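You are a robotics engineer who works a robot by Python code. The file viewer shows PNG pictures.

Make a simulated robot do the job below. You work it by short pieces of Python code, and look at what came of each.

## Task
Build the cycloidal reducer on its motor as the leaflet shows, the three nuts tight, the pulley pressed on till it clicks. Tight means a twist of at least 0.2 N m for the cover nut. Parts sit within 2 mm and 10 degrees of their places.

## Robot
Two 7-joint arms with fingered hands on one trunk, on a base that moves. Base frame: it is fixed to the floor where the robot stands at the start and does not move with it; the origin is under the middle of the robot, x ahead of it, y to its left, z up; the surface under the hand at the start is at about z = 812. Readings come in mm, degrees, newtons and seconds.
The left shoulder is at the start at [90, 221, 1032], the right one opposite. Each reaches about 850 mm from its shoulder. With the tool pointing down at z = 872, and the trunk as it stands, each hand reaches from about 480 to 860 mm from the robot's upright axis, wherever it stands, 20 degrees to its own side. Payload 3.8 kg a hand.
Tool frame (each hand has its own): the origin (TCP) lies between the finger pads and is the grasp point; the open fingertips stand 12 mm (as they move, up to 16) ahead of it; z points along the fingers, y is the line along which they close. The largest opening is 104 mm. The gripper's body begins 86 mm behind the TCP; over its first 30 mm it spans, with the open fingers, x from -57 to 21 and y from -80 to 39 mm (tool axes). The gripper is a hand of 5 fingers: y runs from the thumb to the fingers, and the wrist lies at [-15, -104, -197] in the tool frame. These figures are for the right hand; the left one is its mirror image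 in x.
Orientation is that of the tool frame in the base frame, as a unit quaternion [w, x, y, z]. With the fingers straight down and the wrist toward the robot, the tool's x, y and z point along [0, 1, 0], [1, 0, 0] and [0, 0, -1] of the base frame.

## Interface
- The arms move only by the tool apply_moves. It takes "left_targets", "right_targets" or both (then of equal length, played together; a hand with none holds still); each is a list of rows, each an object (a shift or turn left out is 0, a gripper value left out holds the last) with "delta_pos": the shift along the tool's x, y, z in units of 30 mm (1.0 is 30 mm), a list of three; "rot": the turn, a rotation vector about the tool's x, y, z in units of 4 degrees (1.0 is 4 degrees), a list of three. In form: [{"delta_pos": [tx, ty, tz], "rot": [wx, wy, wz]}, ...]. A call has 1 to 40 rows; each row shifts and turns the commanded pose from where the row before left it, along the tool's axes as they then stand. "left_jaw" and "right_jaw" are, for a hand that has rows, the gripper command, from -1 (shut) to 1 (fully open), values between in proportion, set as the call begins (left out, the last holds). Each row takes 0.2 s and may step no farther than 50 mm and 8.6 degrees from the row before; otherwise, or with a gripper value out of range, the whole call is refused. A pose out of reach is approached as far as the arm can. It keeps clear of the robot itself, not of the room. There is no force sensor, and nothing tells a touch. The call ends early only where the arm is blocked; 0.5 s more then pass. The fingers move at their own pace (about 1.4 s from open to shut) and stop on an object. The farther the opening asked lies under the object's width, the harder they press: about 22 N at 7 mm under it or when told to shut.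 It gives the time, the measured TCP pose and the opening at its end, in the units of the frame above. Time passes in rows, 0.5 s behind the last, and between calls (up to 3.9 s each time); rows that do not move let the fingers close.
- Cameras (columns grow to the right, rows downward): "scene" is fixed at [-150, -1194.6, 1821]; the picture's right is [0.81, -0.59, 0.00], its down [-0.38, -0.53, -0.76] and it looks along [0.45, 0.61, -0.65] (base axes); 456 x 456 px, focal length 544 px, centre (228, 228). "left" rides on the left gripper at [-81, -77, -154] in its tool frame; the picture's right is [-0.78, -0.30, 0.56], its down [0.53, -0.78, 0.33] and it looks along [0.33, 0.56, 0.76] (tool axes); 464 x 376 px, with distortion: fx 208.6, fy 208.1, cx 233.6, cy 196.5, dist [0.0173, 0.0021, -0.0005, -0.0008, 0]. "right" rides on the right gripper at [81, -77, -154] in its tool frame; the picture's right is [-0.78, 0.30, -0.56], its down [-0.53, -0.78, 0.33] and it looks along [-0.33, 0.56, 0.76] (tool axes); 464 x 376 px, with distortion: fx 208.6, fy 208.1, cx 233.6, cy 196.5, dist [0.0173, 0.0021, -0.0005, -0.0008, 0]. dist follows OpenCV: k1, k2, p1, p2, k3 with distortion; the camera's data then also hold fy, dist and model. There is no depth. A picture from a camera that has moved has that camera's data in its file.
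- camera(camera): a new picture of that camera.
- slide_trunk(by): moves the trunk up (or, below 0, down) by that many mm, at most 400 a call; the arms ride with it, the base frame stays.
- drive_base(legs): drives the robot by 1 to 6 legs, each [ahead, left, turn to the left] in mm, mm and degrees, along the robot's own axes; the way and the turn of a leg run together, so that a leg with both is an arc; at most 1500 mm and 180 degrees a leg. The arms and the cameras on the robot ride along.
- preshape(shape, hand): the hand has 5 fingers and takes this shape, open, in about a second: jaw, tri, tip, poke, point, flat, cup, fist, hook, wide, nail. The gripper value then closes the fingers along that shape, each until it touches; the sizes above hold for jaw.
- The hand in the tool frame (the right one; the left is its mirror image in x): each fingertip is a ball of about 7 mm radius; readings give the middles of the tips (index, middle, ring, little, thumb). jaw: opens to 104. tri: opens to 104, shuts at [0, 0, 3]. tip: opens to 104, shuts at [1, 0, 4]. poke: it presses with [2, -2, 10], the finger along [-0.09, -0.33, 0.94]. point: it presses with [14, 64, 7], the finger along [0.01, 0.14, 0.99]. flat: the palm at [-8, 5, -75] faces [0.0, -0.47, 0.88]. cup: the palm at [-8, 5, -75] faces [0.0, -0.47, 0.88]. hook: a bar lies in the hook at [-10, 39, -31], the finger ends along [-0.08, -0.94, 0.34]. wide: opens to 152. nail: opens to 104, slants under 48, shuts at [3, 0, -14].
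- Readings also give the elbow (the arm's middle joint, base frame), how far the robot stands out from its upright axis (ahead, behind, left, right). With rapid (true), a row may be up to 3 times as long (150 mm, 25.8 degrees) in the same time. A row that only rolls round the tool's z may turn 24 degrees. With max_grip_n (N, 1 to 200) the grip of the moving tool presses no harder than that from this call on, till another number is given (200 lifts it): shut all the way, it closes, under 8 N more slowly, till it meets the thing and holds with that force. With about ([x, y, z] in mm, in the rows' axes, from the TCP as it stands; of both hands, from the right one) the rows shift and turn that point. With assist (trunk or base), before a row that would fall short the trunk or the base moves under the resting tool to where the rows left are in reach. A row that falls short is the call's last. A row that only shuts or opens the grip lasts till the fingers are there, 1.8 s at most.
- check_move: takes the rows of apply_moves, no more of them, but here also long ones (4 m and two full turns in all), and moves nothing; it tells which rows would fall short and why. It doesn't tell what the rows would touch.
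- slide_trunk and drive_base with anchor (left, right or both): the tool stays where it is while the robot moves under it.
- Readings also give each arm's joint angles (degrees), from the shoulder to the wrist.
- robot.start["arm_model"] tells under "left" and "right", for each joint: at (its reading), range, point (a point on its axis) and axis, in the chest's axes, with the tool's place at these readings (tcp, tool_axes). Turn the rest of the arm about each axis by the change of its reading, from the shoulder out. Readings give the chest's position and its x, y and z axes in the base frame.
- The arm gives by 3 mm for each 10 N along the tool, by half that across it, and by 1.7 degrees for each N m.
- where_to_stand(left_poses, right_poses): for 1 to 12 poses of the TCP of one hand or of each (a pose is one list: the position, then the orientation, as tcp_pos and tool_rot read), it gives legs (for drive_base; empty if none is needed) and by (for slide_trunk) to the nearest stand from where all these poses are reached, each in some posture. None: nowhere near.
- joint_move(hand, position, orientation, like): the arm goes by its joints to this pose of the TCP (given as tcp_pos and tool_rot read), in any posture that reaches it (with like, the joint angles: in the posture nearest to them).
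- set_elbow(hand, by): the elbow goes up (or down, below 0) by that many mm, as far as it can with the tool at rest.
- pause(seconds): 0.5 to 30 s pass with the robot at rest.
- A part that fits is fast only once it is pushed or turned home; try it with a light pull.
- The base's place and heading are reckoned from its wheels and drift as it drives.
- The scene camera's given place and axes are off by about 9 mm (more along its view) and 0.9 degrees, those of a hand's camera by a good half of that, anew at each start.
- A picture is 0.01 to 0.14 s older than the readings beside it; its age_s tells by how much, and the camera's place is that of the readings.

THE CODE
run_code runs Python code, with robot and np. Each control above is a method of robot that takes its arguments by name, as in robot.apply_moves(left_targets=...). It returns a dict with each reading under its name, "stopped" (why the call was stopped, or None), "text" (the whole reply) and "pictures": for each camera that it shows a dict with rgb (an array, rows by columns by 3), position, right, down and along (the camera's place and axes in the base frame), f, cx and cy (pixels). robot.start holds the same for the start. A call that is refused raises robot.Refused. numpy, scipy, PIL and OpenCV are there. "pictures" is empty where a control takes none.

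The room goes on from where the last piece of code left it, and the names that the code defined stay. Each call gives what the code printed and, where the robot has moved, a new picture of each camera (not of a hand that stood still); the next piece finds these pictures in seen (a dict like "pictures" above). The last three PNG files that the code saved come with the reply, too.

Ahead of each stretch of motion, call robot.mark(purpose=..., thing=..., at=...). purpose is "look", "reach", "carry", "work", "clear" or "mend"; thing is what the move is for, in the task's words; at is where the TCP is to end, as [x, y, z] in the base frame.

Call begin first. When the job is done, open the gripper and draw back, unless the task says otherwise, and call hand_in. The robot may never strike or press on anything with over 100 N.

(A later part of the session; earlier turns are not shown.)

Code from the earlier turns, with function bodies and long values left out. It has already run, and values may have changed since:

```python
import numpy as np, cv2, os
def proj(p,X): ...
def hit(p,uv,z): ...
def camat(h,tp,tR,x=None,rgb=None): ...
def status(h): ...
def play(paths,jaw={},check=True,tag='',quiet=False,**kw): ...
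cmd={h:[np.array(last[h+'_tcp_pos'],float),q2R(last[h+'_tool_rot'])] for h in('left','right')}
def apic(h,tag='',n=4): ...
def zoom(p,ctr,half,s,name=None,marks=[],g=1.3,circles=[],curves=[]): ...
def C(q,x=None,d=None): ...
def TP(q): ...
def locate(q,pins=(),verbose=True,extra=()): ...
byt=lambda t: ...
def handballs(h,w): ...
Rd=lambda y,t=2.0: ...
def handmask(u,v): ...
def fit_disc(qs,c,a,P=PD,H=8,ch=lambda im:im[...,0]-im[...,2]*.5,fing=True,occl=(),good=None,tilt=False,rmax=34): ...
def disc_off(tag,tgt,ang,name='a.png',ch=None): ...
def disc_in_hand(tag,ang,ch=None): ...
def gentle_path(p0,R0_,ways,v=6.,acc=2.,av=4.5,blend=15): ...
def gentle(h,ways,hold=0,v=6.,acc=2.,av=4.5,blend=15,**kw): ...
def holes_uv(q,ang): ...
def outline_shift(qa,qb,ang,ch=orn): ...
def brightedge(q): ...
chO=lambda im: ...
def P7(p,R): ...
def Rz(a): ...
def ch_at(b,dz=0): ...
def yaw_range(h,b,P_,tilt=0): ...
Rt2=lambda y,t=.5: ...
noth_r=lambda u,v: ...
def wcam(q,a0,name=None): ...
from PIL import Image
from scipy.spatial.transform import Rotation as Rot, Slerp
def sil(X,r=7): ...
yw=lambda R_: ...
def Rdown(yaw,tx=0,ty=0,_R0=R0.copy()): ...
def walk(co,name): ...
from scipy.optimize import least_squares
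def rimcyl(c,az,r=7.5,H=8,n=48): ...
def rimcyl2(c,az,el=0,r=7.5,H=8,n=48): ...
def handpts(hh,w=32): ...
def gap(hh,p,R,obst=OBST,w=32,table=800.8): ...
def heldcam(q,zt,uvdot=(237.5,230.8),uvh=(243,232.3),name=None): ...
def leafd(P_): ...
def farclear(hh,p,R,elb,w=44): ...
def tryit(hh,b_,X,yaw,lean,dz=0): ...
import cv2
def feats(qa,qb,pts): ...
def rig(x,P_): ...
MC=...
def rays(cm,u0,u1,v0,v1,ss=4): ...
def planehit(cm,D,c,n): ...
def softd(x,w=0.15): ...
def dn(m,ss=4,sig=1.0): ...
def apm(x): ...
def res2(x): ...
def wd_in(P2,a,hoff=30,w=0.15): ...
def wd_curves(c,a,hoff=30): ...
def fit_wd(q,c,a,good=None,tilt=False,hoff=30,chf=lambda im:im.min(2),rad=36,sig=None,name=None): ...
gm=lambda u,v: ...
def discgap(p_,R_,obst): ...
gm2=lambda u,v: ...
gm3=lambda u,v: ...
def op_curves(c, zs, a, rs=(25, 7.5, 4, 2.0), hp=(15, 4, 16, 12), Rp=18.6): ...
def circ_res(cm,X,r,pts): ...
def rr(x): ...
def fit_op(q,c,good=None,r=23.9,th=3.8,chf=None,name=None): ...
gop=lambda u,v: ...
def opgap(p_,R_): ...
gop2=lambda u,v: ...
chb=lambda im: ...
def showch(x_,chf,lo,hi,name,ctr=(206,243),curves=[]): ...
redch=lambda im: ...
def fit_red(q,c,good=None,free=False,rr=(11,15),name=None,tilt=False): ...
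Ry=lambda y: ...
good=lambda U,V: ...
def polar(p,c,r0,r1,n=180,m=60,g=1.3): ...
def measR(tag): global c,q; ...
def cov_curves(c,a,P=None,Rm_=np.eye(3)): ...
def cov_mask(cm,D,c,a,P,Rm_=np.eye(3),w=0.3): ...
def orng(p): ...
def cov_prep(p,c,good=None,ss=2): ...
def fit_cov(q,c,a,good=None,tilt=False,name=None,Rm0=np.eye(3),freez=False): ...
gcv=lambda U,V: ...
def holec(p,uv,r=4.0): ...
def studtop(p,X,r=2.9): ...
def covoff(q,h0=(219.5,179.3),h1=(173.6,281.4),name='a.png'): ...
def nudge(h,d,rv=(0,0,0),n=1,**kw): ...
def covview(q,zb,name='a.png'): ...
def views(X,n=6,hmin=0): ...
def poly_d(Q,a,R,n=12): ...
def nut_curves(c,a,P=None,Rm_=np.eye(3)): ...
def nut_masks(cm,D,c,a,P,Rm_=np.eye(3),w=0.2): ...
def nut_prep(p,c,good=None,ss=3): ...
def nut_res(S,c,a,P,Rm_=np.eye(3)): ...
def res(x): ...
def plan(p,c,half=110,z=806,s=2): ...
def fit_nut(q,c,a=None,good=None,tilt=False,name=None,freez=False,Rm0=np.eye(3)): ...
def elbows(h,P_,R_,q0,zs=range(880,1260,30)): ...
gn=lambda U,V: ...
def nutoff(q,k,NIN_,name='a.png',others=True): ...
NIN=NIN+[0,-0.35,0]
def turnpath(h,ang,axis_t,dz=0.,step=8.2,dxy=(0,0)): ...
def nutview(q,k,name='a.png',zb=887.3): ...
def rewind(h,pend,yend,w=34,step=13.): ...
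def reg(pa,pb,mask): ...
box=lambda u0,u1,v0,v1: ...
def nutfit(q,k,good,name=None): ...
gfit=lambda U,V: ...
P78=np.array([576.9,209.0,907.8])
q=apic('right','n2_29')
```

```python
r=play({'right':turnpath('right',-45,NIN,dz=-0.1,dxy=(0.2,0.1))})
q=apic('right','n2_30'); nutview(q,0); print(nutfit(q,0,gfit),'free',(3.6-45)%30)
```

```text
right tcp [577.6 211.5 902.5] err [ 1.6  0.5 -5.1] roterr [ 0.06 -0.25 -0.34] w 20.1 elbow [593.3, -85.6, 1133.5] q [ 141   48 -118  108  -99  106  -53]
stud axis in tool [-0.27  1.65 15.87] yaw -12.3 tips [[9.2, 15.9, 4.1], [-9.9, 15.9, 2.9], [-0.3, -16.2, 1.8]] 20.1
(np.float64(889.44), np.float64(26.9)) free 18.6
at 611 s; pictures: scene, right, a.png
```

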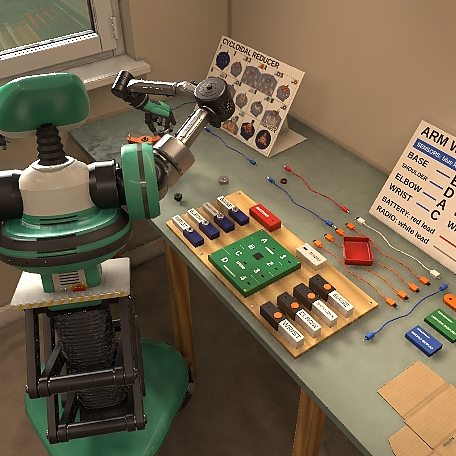

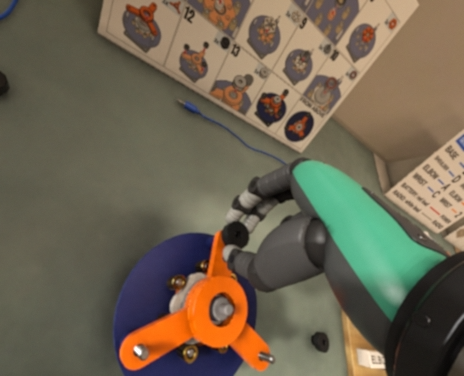

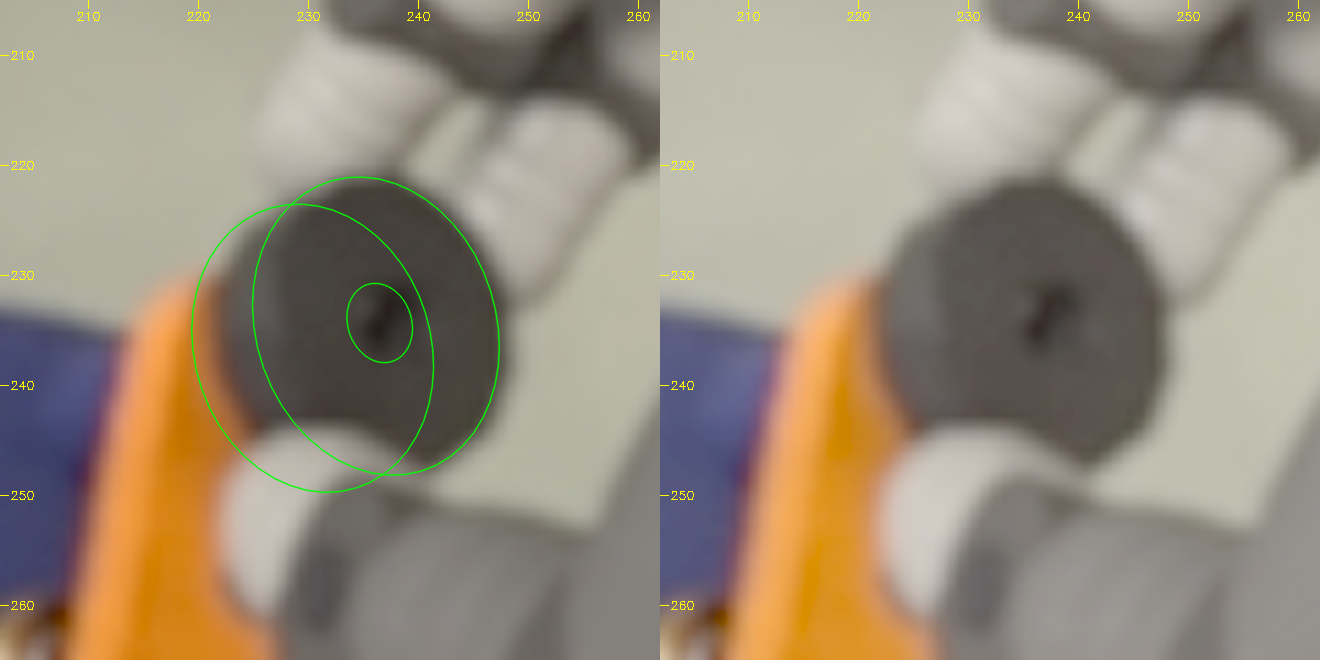

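```python
r=play({'right':turnpath('right',-102,NIN,dz=0,dxy=(0.2,0.3))})
q=apic('right','n2_31'); nutview(q,0,'b.png')
for ta,tb in (('n2_26','n2_31'),):
    a_=reg(byt(ta),byt(tb),box(208,218,228,250)); n_=reg(byt(ta),byt(tb),box(244,251,236,244)|box(219,225,230,240)); print(a_.round(2),n_.round(2),(n_-a_).round(2))
Image.fromarray(np.hstack([zoom(byt(t),(238,235),36,5,g=1.8) for t in ('n2_18','n2_22','n2_26','n2_31')])).save('a.png')
```

```text
right tcp [579.4 212.6 902.3] err [ 1.2  0.3 -5.3] roterr [-0.32 -0.4  -0.71] w 18.7 elbow [555.0, -6.0, 1141.4] q [ 136   30 -132   65  -43  115   21]
stud axis in tool [-1.06  0.94 15.9 ] yaw -114.6 tips [[8.8, 15.3, 3.4], [-8.0, 15.7, 2.6], [-1.6, -16.3, 1.3]] 18.7
[ 0.13 -0.35] [-0.64 -0.09] [-0.77  0.26]
at 614 s; pictures: scene, right, b.png, a.png
```

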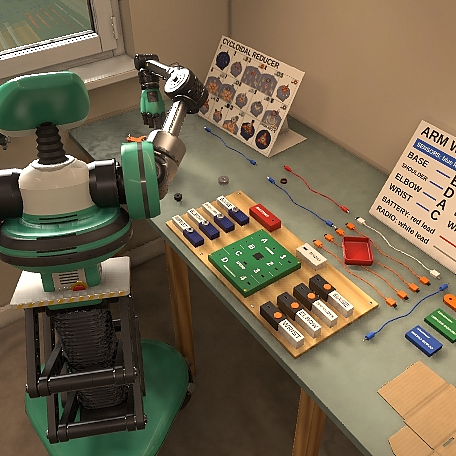

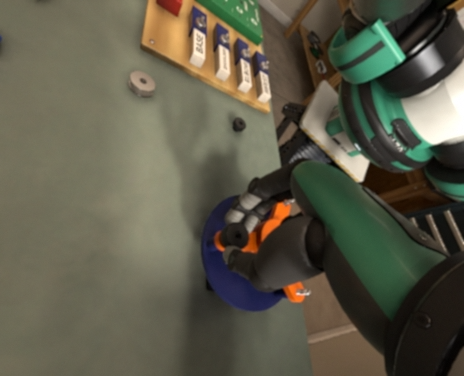

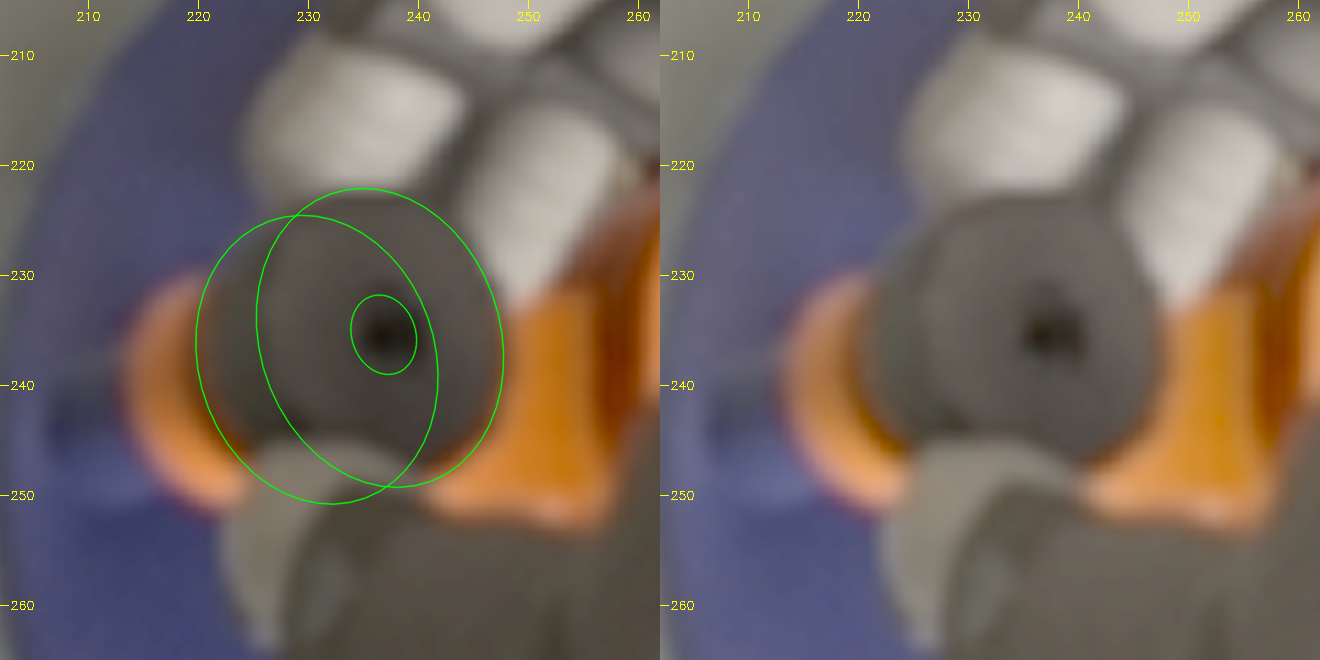

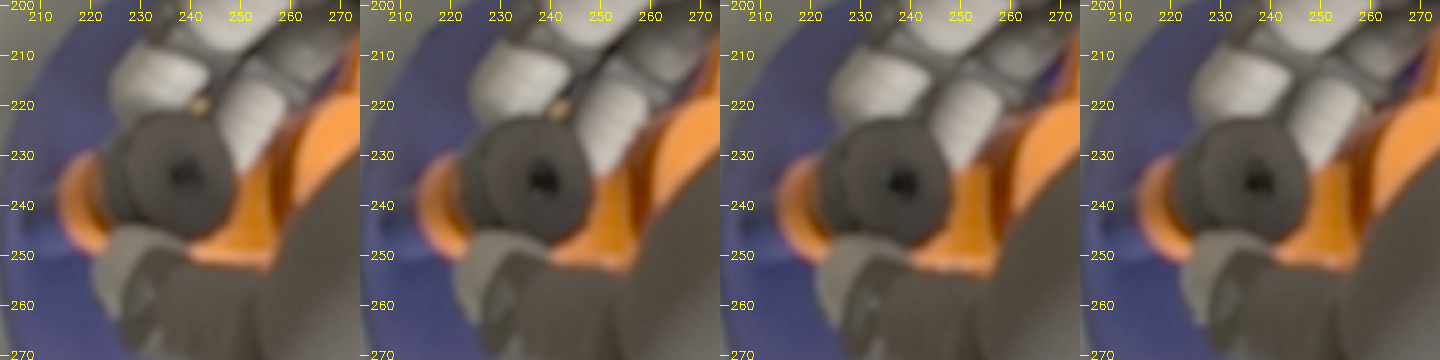

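```python
def campose_change(pa,pb,mask=None):
    """small motion of the hand between two pictures of the still scene (table plane + motor), in base axes"""
    cm=C(pa); tp,R=TP(pa); ga=cv2.cvtColor(pa['rgb'],cv2.COLOR_RGB2GRAY); gb=cv2.cvtColor(pb['rgb'],cv2.COLOR_RGB2GRAY)
    m=np.full(ga.shape,255,np.uint8); poly=np.array([[212,200],[250,165],[300,150],[330,155],[464,240],[464,376],[370,376],[310,305],[215,300]])
    if pa['hand']=='left': poly=np.c_[467-poly[:,0],poly[:,1]]
    cv2.fillPoly(m,[poly],0)
    if mask is not None: m[~mask]=0
    P0=cv2.goodFeaturesToTrack(ga,300,0.02,5,mask=m); P1,st,er=cv2.calcOpticalFlowPyrLK(ga,gb,P0,None,winSize=(11,11),maxLevel=1,criteria=(3,50,0.001))
    P0=P0[st[:,0]==1,0].astype(float); P1=P1[st[:,0]==1,0].astype(float); X=[];U=[]
    for u0,u1 in zip(P0,P1):
        x=hit(cm,u0,810.); x2=hit(cm,u0,870.)
        if np.linalg.norm(x2[:2]-MC)<80: x=x2
        if (x-cm['position'])@cm['along']>0 and 400<x[0]<1000 and -900<x[1]<600: X.append(x); U.append(u1-u0)
    X=np.array(X); U=np.array(U); U0=np.array(proj(cm,X))
    def res(d): return (np.array(proj(camat(pa['hand'],tp+d[:3],Rot.from_rotvec(np.radians(d[3:])).as_matrix()@R,None,pa['rgb']),X))-U0-U).ravel()
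    o=least_squares(res,np.zeros(6),loss='soft_l1',f_scale=0.1); print('n',len(X),'hand moved',o.x[:3].round(2),'turned',o.x[3:].round(3),'med',np.median(np.abs(o.fun)).round(3)); return o.x
qa=q
r=play({'right':[tuple(cmd['right'])]},jaw={'right':34},check=False)
q=apic('right','n2_32'); nutview(q,0,'b.png'); d=campose_change(qa,q)
```

```text
right tcp [578.2 212.7 902.9] err [-0.   0.4 -4.7] roterr [-0.16 -0.2  -0.6 ] w 35.5 elbow [553.4, -11.6, 1141.3] q [ 136   30 -132   65  -43  115   21]
stud axis in tool [-0.8   0.26 15.67] yaw -114.5 tips [[8.7, 24.2, 3.9], [-8.1, 23.1, 3.9], [-0.3, -25.6, 2.0]] 35.5
n 86 hand moved [-0.27 -0.6  -0.08] turned [0.167 0.194 0.022] med 0.054
at 615 s; pictures: scene, right, b.png
```

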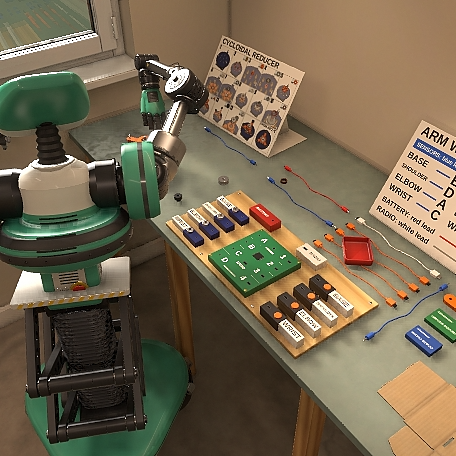

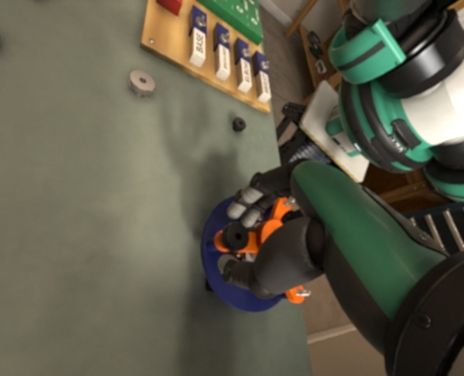

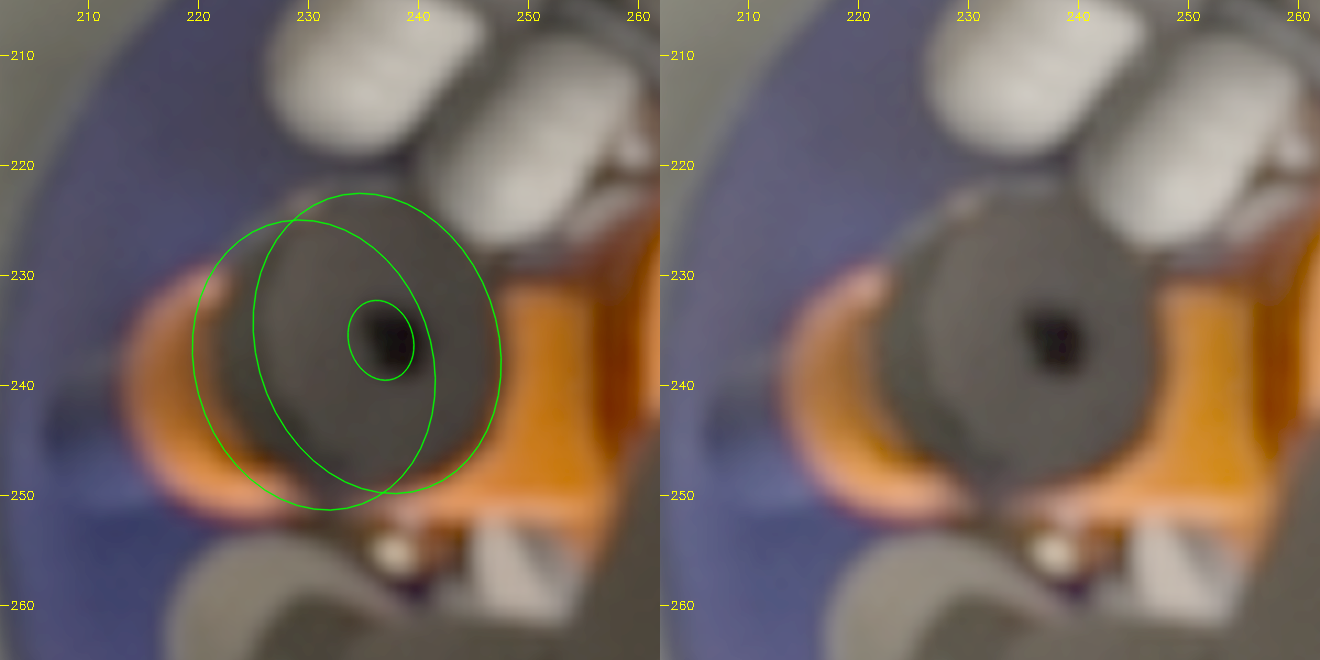

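```python
r=rewind('right',P78+[0.2,0.3,-0.3],78)
q=apic('right','n2_33'); locate(q,verbose=False); print('open',nutfit(q,0,gfit))
r=play({'right':[tuple(cmd['right'])]},jaw={'right':8},check=False,max_grip_n=200,quiet=True)
q=apic('right','n2_34'); nutview(q,0,'b.png'); print('closed',nutfit(q,0,gfit)); status('right')
r=play({'right':turnpath('right',-45,NIN,dz=-0.1,dxy=(0,0.1))})
q=apic('right','n2_35'); nutview(q,0); print(nutfit(q,0,gfit))
```

```text
right tcp [576.3 208.9 903.2] err [-0.8 -0.4 -4.3] roterr [ 0.22 -0.14 -0.63] w 36.1 elbow [616.3, -220.0, 1068.1] q [ 142   78 -115  120  -97   62 -150]
open (np.float64(888.28), np.float64(19.3))
stud axis in tool [-1.97  2.19 17.03] yaw 77.4 tips [[8.6, 15.9, 3.7], [-7.3, 18.3, 3.7], [1.1, -16.1, 1.5]] 19.9
closed (np.float64(888.57), np.float64(18.6))
right tcp [575.6 210.3 904. ] err [-1.5  1.  -3.5] roterr [ 0.19 -0.37 -0.63] w 19.9 elbow [616.3, -218.8, 1070.8] q [ 142   78 -115  120  -98   62 -150]
right tcp [576.  211.4 903.5] err [-0.2  1.3 -3.9] roterr [ 0.4  -0.22 -0.13] w 18.9 elbow [616.8, -167.9, 1107.3] q [ 144   65 -119  122 -111   84  -93]
stud axis in tool [-1.97  2.08 16.57] yaw 32.9 tips [[8.4, 14.5, 4.0], [-9.5, 16.9, 3.8], [1.1, -16.1, 1.5]] 18.9
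(np.float64(888.15), np.float64(2.4))
at 623 s; pictures: scene, right, b.png, a.png
```

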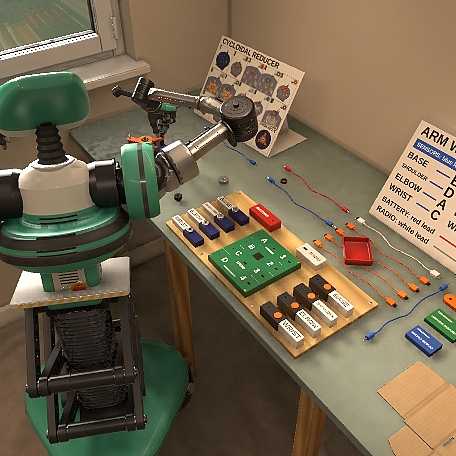

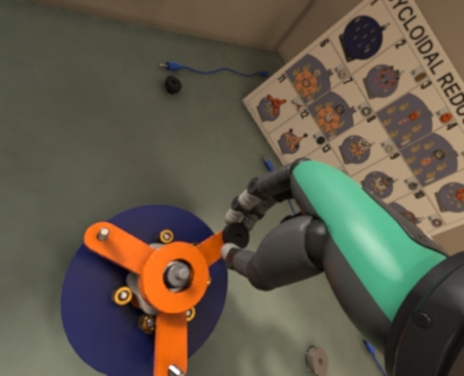

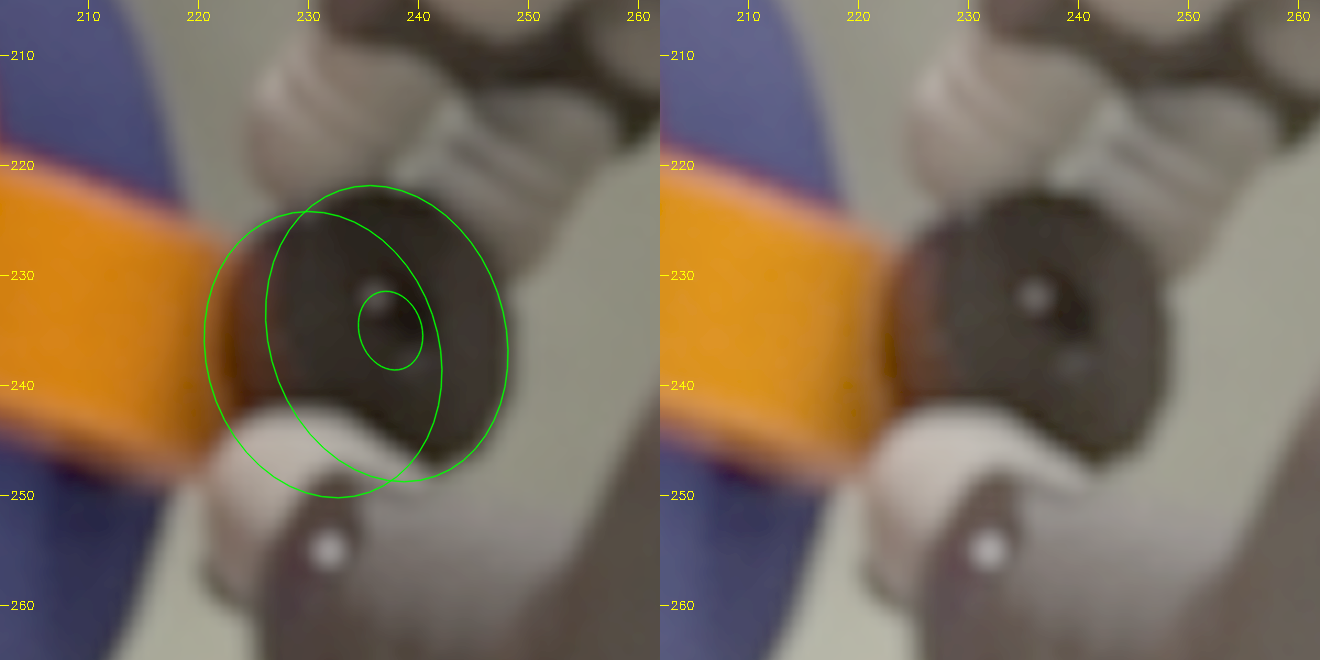

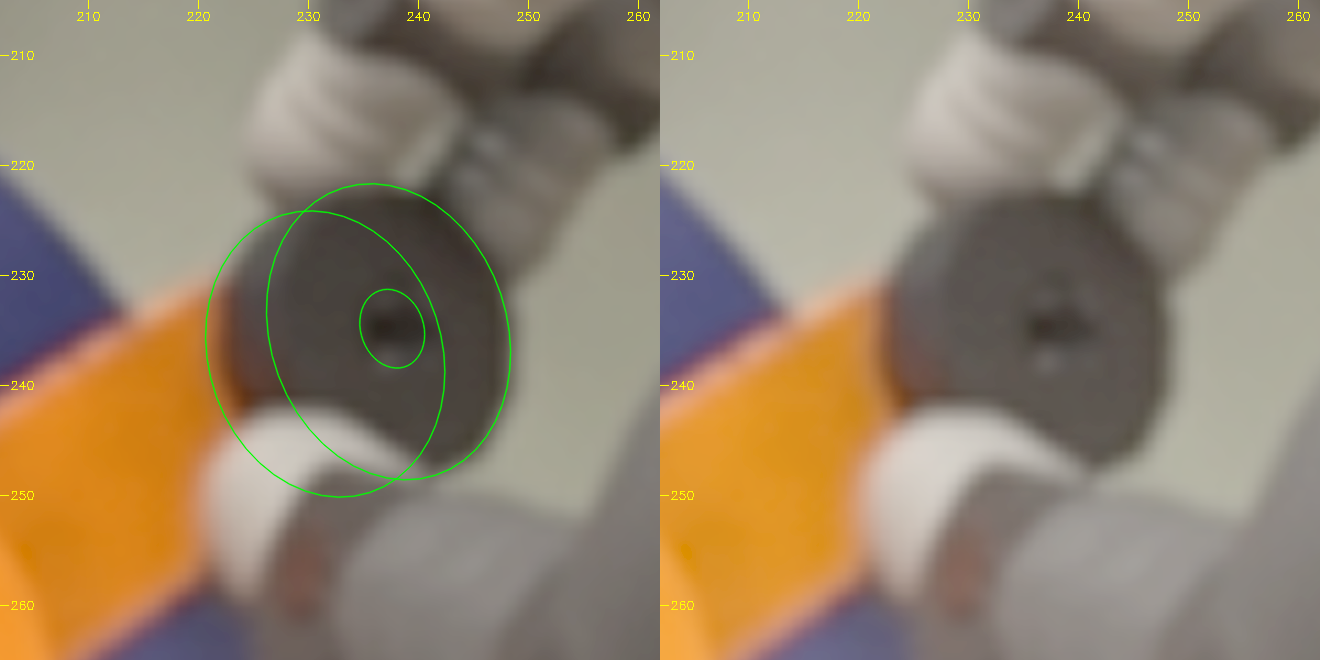

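```python
r=play({'right':turnpath('right',-45,NIN,dz=-0.6,dxy=(0.7,-0.9))})
q=apic('right','n2_36'); nutview(q,0); print(nutfit(q,0,gfit),'free',(2.4-45)%30)
```

```text
right tcp [577.6 213.3 903. ] err [ 0.9  3.  -3.8] roterr [ 0.23 -0.11 -0.5 ] w 19.5 elbow [595.6, -85.6, 1135.7] q [ 139   48 -117  108  -99  106  -52]
stud axis in tool [-1.11  1.18 15.95] yaw -12.5 tips [[8.4, 14.5, 4.0], [-9.6, 16.2, 3.2], [1.1, -16.1, 1.5]] 19.5
(np.float64(888.6), np.float64(18.0)) free 17.4
at 625 s; pictures: scene, right, a.png
```

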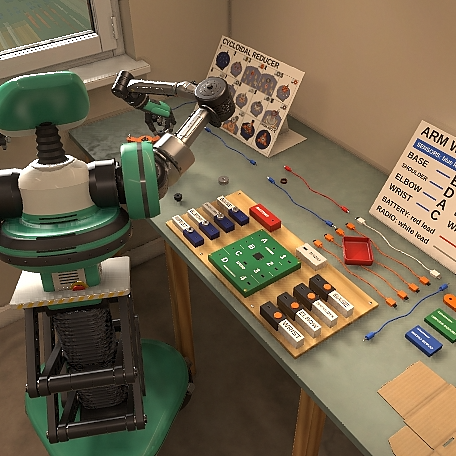

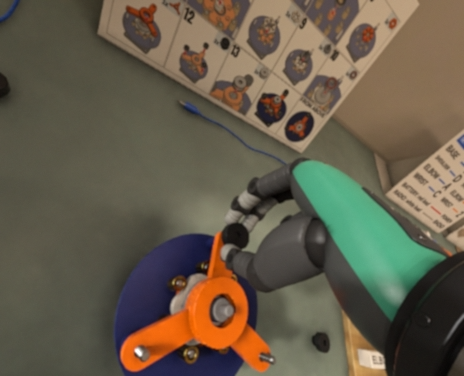

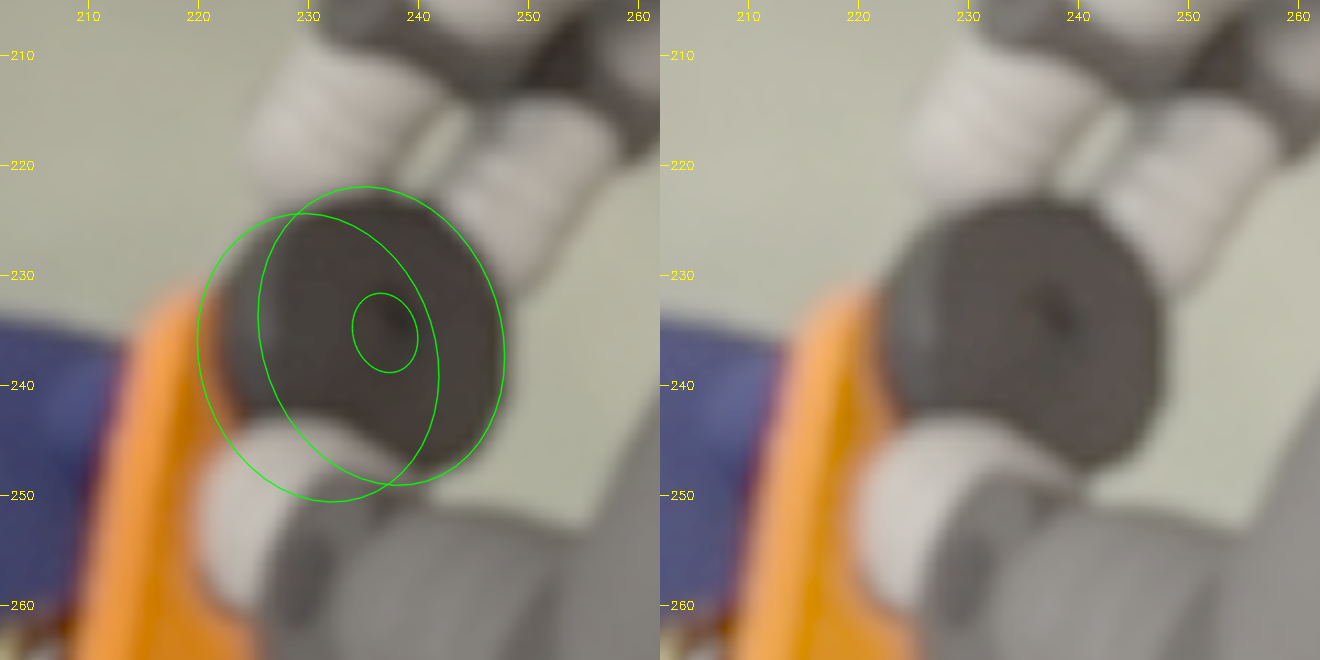

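```python
r=play({'right':turnpath('right',-102,NIN,dz=-0.2,dxy=(-0.5,-0.2))})
q=apic('right','n2_37'); nutview(q,0,'b.png')
for ta,tb in (('n2_31','n2_37'),):
    a_=reg(byt(ta),byt(tb),box(208,218,228,250)); n_=reg(byt(ta),byt(tb),box(244,251,236,244)|box(219,225,230,240)); print(a_.round(2),n_.round(2),(n_-a_).round(2))
Image.fromarray(np.hstack([zoom(byt(t),(238,235),36,5,g=1.8) for t in ('n2_18','n2_26','n2_31','n2_37')])).save('a.png')
```

```text
right tcp [579.  210.3 903.3] err [ 0.8 -0.8 -3.3] roterr [-0.05 -0.22 -0.82] w 18.0 elbow [553.0, -9.6, 1142.2] q [ 137   31 -133   65  -43  115   21]
stud axis in tool [-2.19 -0.12 15.82] yaw -114.7 tips [[9.5, 13.7, 4.1], [-7.9, 15.4, 4.3], [-1.5, -16.7, 1.8]] 18.0
[0.67 1.26] [0.6  1.47] [-0.08  0.21]
at 628 s; pictures: scene, right, b.png, a.png
```

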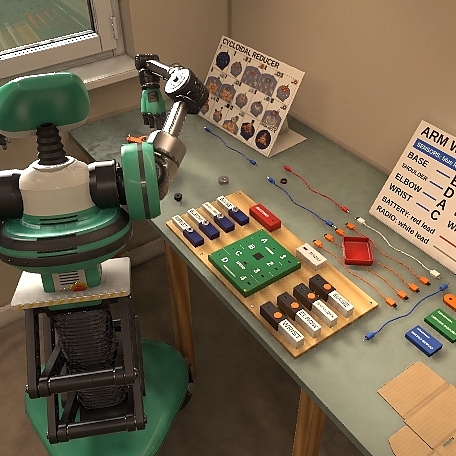

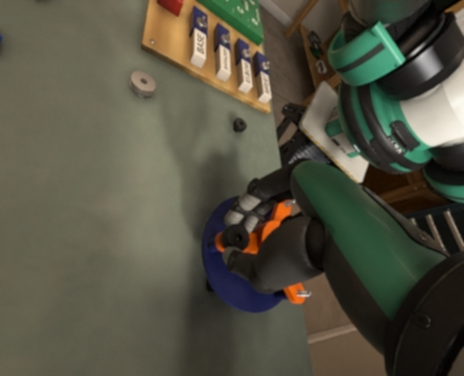

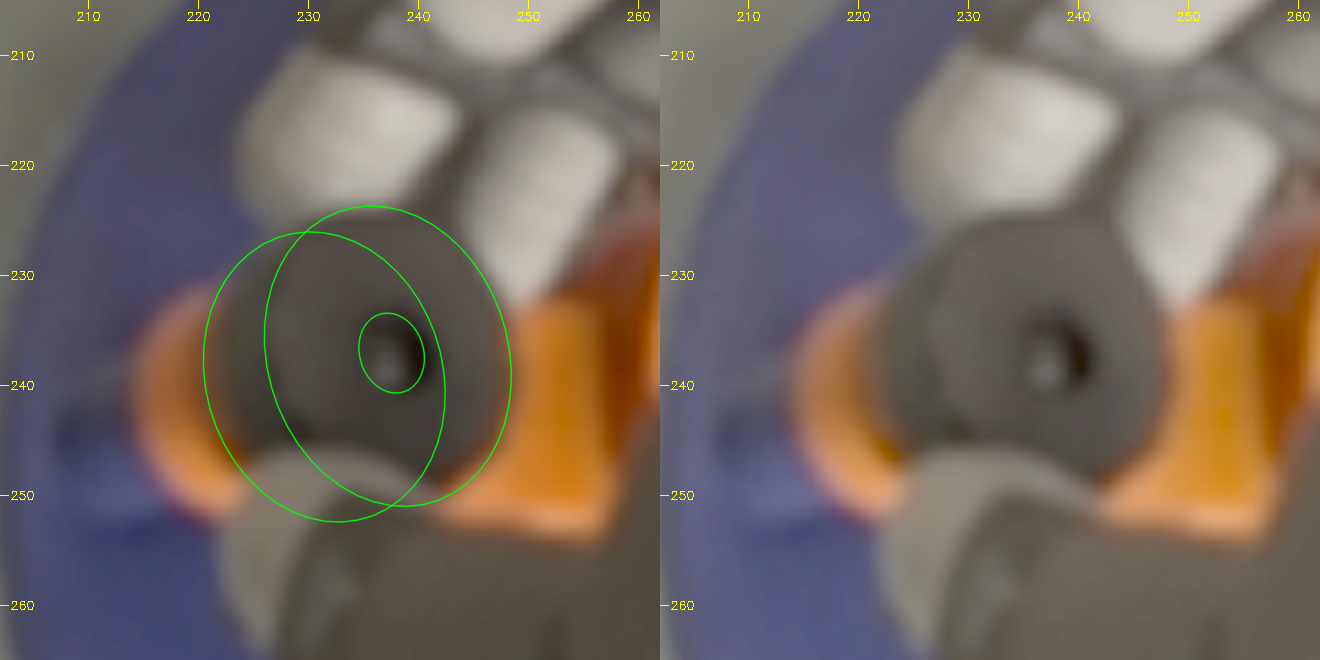

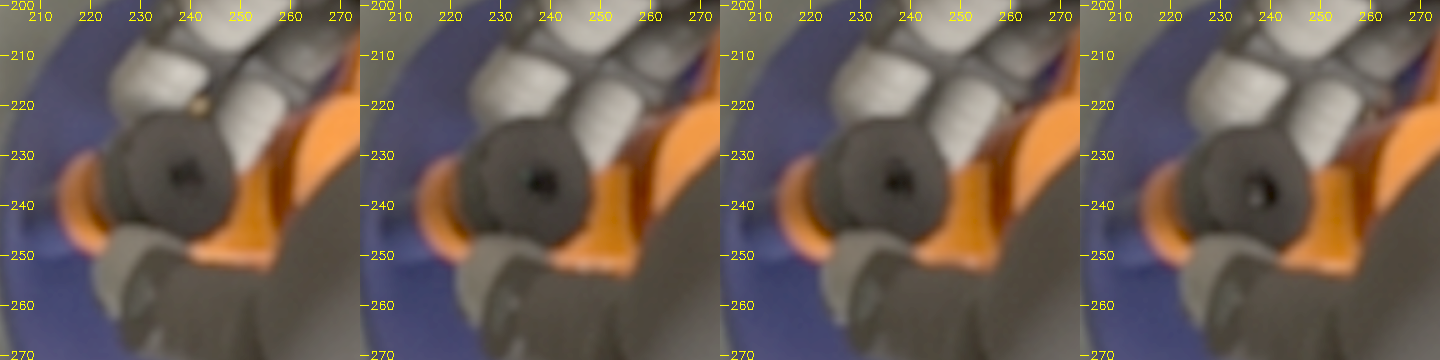

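```python
qa=q
r=play({'right':[tuple(cmd['right'])]},jaw={'right':34},check=False)
q=apic('right','n2_38'); locate(q,verbose=False); d=campose_change(qa,q)
def rewind(h,pend,yend,w=34,step=13.,opened=False):
    p,R=cmd[h]; y0=yw(R); ang=yend-y0; pm=(p+pend)/2
    n=int(np.ceil((abs(ang)-24)/step)); ys=np.r_[4,12,12+(abs(ang)-24)*np.arange(1,n+1)/n,abs(ang)-4,abs(ang)]*np.sign(ang)
    ps=[(p+pm)/2,pm]+[pm]*n+[(pm+pend)/2,pend]
    if not opened: play({h:[(p,R)]},jaw={h:w},check=False,quiet=True)
    return play({h:[(P_,Rot.from_rotvec([0,0,np.radians(y)]).as_matrix()@R) for P_,y in zip(ps,ys)]})
if abs(d[5])<0.2:
    r=rewind('right',np.array([577.8,209.3,906.3]),78,opened=True)
    q=apic('right','n2_39'); locate(q,verbose=False); print('open',nutfit(q,0,gfit))
    r=play({'right':[tuple(cmd['right'])]},jaw={'right':8},check=False,max_grip_n=200,quiet=True)
    q=apic('right','n2_40'); nutview(q,0,'b.png'); print('closed',nutfit(q,0,gfit)); status('right')
    r=play({'right':turnpath('right',-45,NIN,dz=-0.1,dxy=(0,0.1))})
    q=apic('right','n2_41'); nutview(q,0); print(nutfit(q,0,gfit))
```

```text
right tcp [578.9 209.8 902.1] err [ 0.7 -1.3 -4.5] roterr [ 0.06 -0.25 -0.82] w 33.9 elbow [555.4, -11.9, 1141.2] q [ 137   31 -133   66  -43  114   21]
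n 74 hand moved [-0.32 -0.61 -0.38] turned [ 0.074  0.067 -0.191] med 0.068
right tcp [577.8 208.5 903.3] err [ 0.  -0.8 -3. ] roterr [ 0.11 -0.01 -0.86] w 33.5 elbow [615.6, -217.6, 1065.2] q [ 141   78 -114  120  -97   62 -150]
open (np.float64(887.87), np.float64(18.3))
stud axis in tool [ 0.44  2.5  15.31] yaw 77.3 tips [[8.5, 16.8, 4.0], [-8.8, 15.0, 3.8], [-0.5, -14.6, 3.3]] 16.6
closed (np.float64(888.01), np.float64(19.0))
right tcp [578.2 209.  902.2] err [ 0.4 -0.3 -4.1] roterr [ 0.11 -0.01 -0.86] w 16.6 elbow [615.6, -217.6, 1065.2] q [ 141   78 -114  120  -98   62 -150]
right tcp [577.  209.2 903.1] err [ 0.1 -0.9 -3.1] roterr [-0.11 -0.2  -0.64] w 15.4 elbow [615.8, -165.1, 1105.4] q [ 143   65 -117  122 -112   85  -94]
stud axis in tool [-0.41  2.18 15.28] yaw 32.5 tips [[8.9, 16.0, 3.3], [-8.4, 17.2, 4.4], [-2.4, -15.4, 2.5]] 15.4
(np.float64(888.05), np.float64(20.1))
at 637 s; pictures: scene, right, b.png, a.png
```

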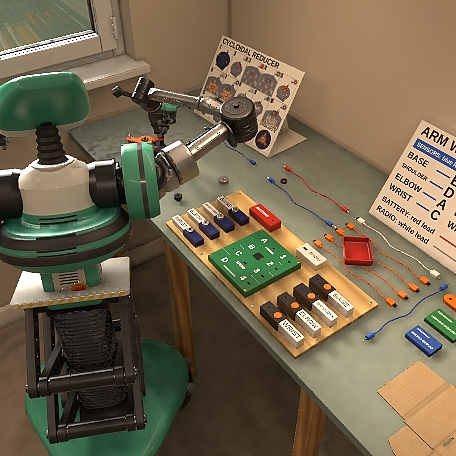

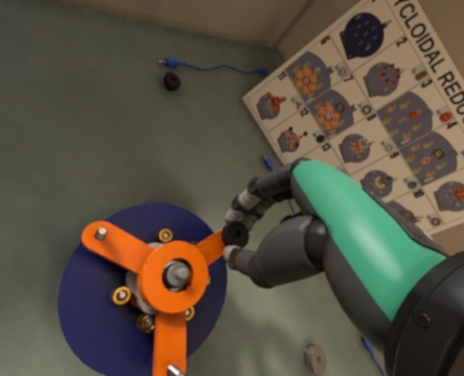

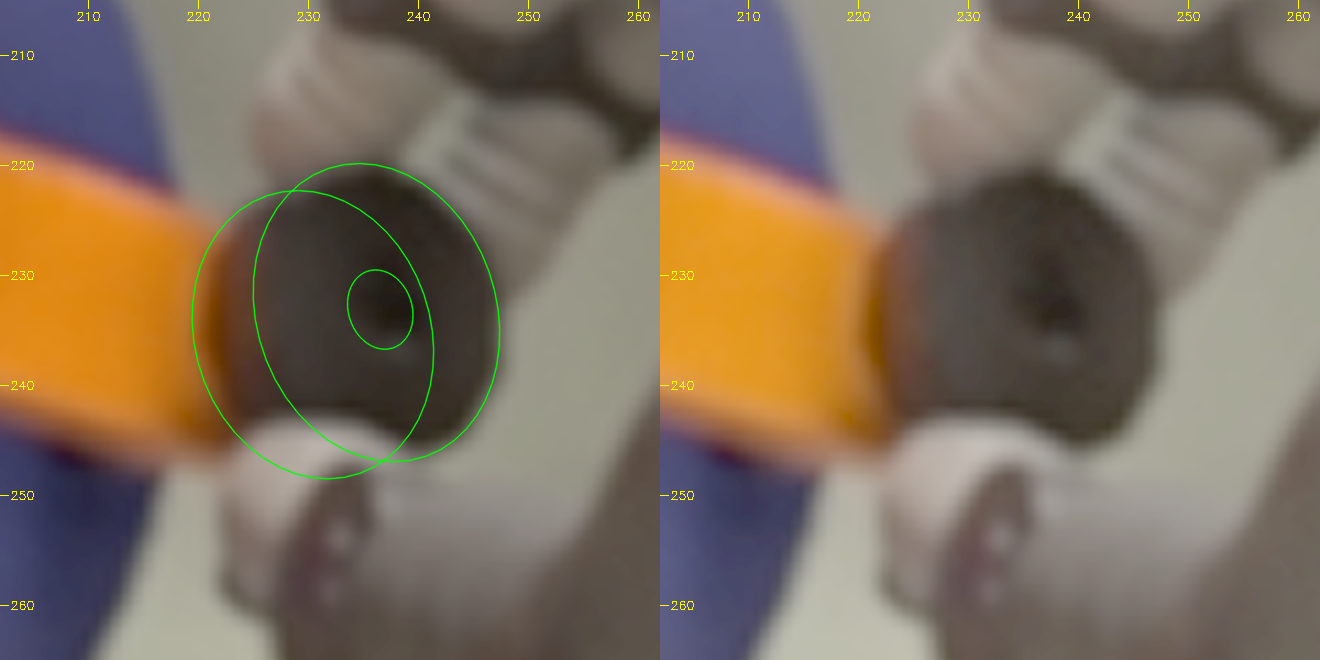

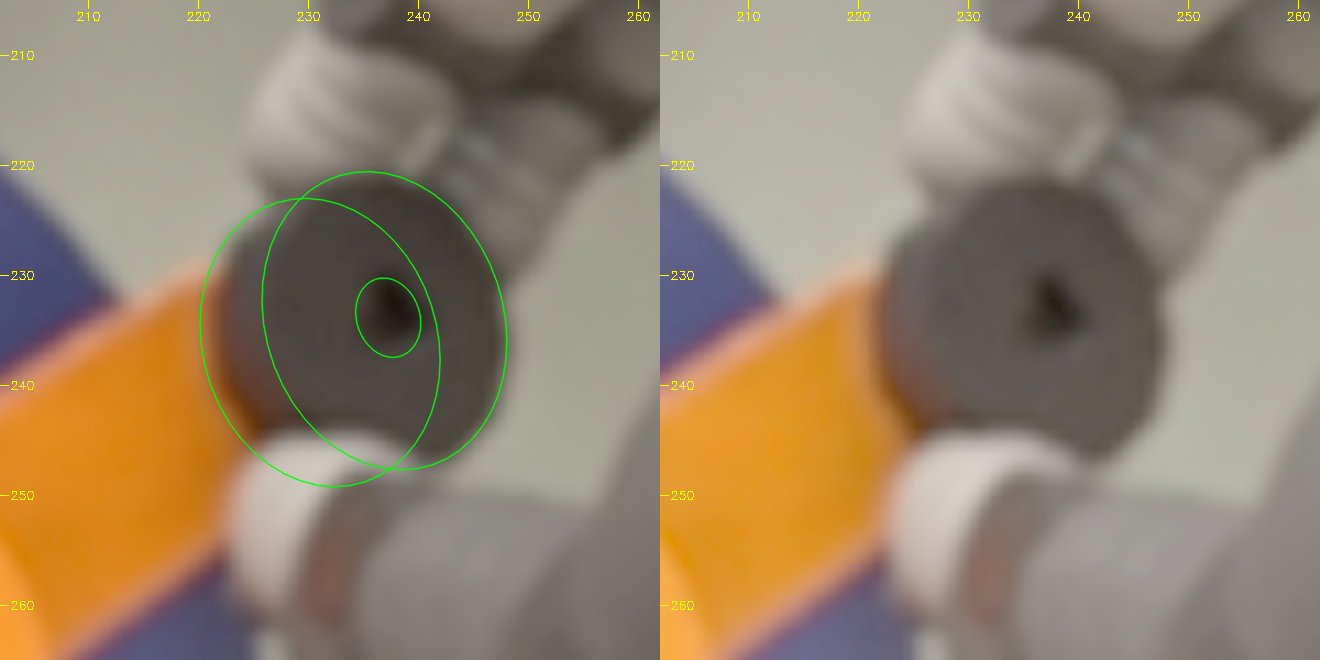

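```python
r=play({'right':turnpath('right',-20,NIN,dz=0,step=5)})
q=apic('right','n2_42'); nutview(q,0); print(nutfit(q,0,gfit))
print([ (t,nutfit(byt(t),0,lambda U,V:(U>242)&(V>233)&(V<246)&(U<254))) for t in ('n2_39','n2_40','n2_41','n2_42')])
```

```text
right tcp [576.8 209.6 903.1] err [ 0.1 -0.9 -3.1] roterr [ 0.13 -0.39 -0.34] w 15.3 elbow [609.5, -129.2, 1124.4] q [ 144   57 -119  118 -107   95  -74]
stud axis in tool [-0.13  1.95 15.01] yaw 12.7 tips [[8.9, 16.0, 3.3], [-9.4, 16.1, 4.8], [-1.4, -15.1, 2.5]] 15.3
(np.float64(888.1), np.float64(2.5))
[('n2_39', (np.float64(887.94), np.float64(17.3))), ('n2_40', (np.float64(888.11), np.float64(17.4))), ('n2_41', (np.float64(888.12), np.float64(17.4))), ('n2_42', (np.float64(888.14), np.float64(0.0)))]
at 638 s; pictures: scene, right, a.png
```

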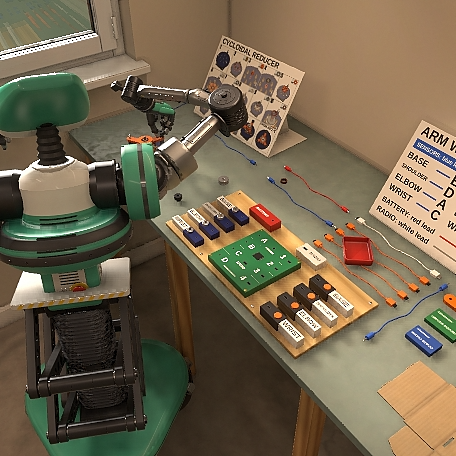

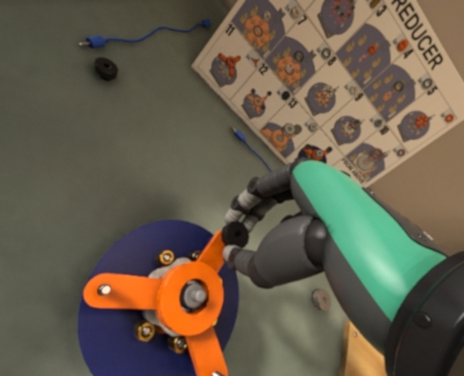

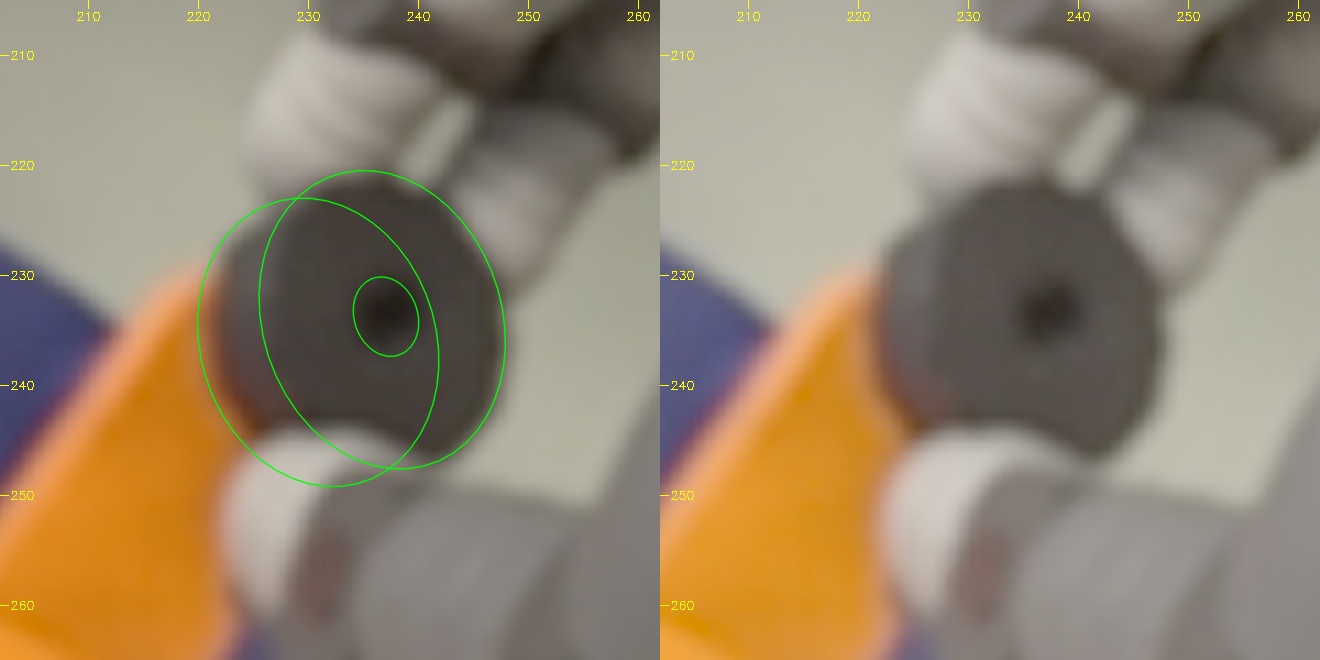

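```python
gf2=lambda U,V:(U>242)&(V>233)&(V<246)&(U<254)
r=play({'right':turnpath('right',-40,NIN,dz=0,step=6)})
q=apic('right','n2_43'); nutview(q,0); print(nutfit(q,0,gfit),nutfit(q,0,gf2),'free',(1.2-40)%30)
```

```text
right tcp [575.6 207.1 903.6] err [-1.2 -4.4 -2.6] roterr [-0.35 -0.08 -0.48] w 13.8 elbow [583.6, -64.9, 1147.7] q [ 141   42 -121  102  -90  109  -41]
stud axis in tool [ 4.29  0.24 15.51] yaw -27.4 tips [[10.7, 16.4, 4.5], [-9.1, 11.3, 1.4], [-2.9, -15.3, 3.0]] 13.8
(np.float64(887.94), np.float64(14.1)) (np.float64(887.65), np.float64(12.7)) free 21.200000000000003
at 640 s; pictures: scene, right, a.png
```

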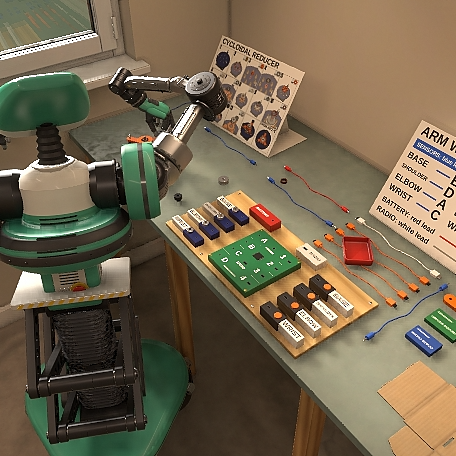

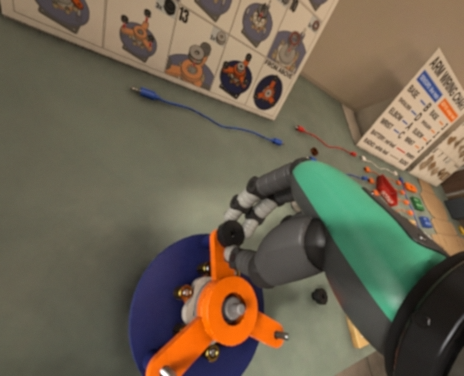

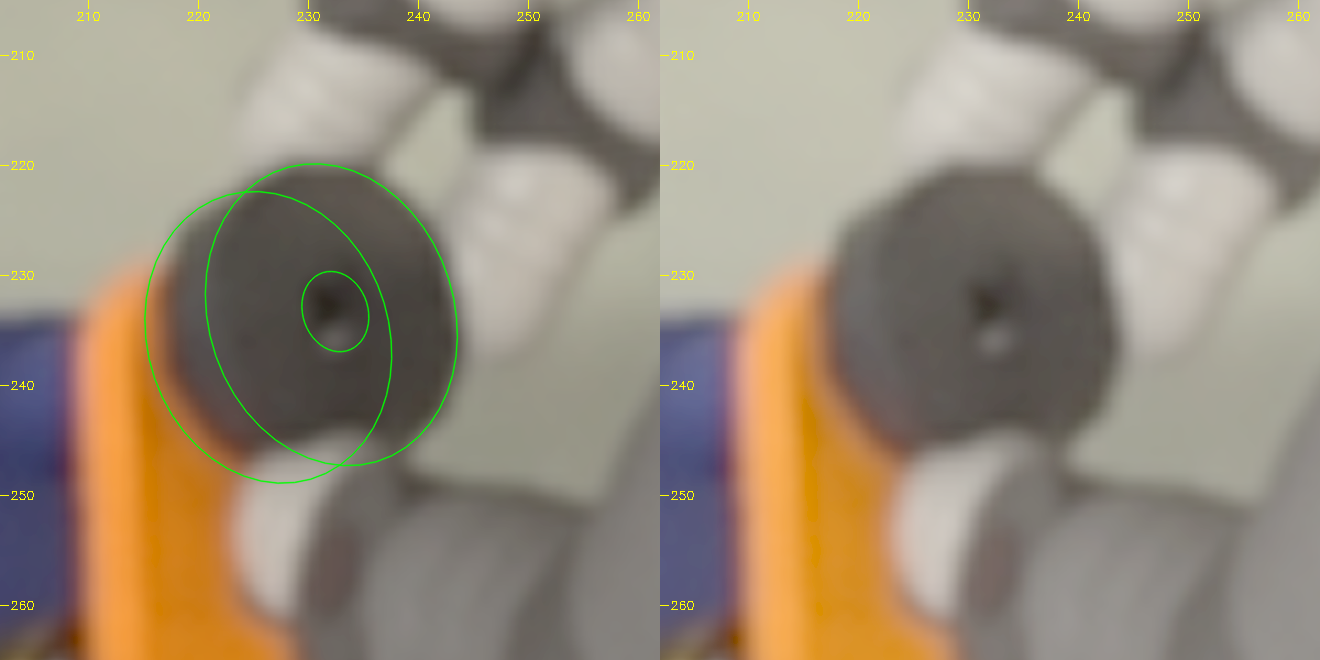

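```python
qa=q
r=play({'right':[tuple(cmd['right'])]},jaw={'right':36},check=False)
q=apic('right','n2_44'); nutview(q,0); d=campose_change(qa,q); print(nutfit(q,0,gfit),nutfit(q,0,gf2))
```

```text
right tcp [576.3 210.7 902.9] err [-0.5 -0.8 -3.3] roterr [-0.1  -0.06 -0.9 ] w 36.0 elbow [583.6, -64.9, 1147.7] q [ 141   42 -121  101  -90  109  -40]
stud axis in tool [ 1.9   0.7  15.27] yaw -27.7 tips [[9.6, 25.1, 4.4], [-8.3, 24.7, 3.7], [-0.7, -26.0, 2.2]] 36.0
n 130 hand moved [ 0.8   2.41 -0.34] turned [ 0.186 -0.003 -0.203] med 0.159
(np.float64(888.21), np.float64(17.2)) (np.float64(888.46), np.float64(14.7))
at 642 s; pictures: scene, right, a.png
```

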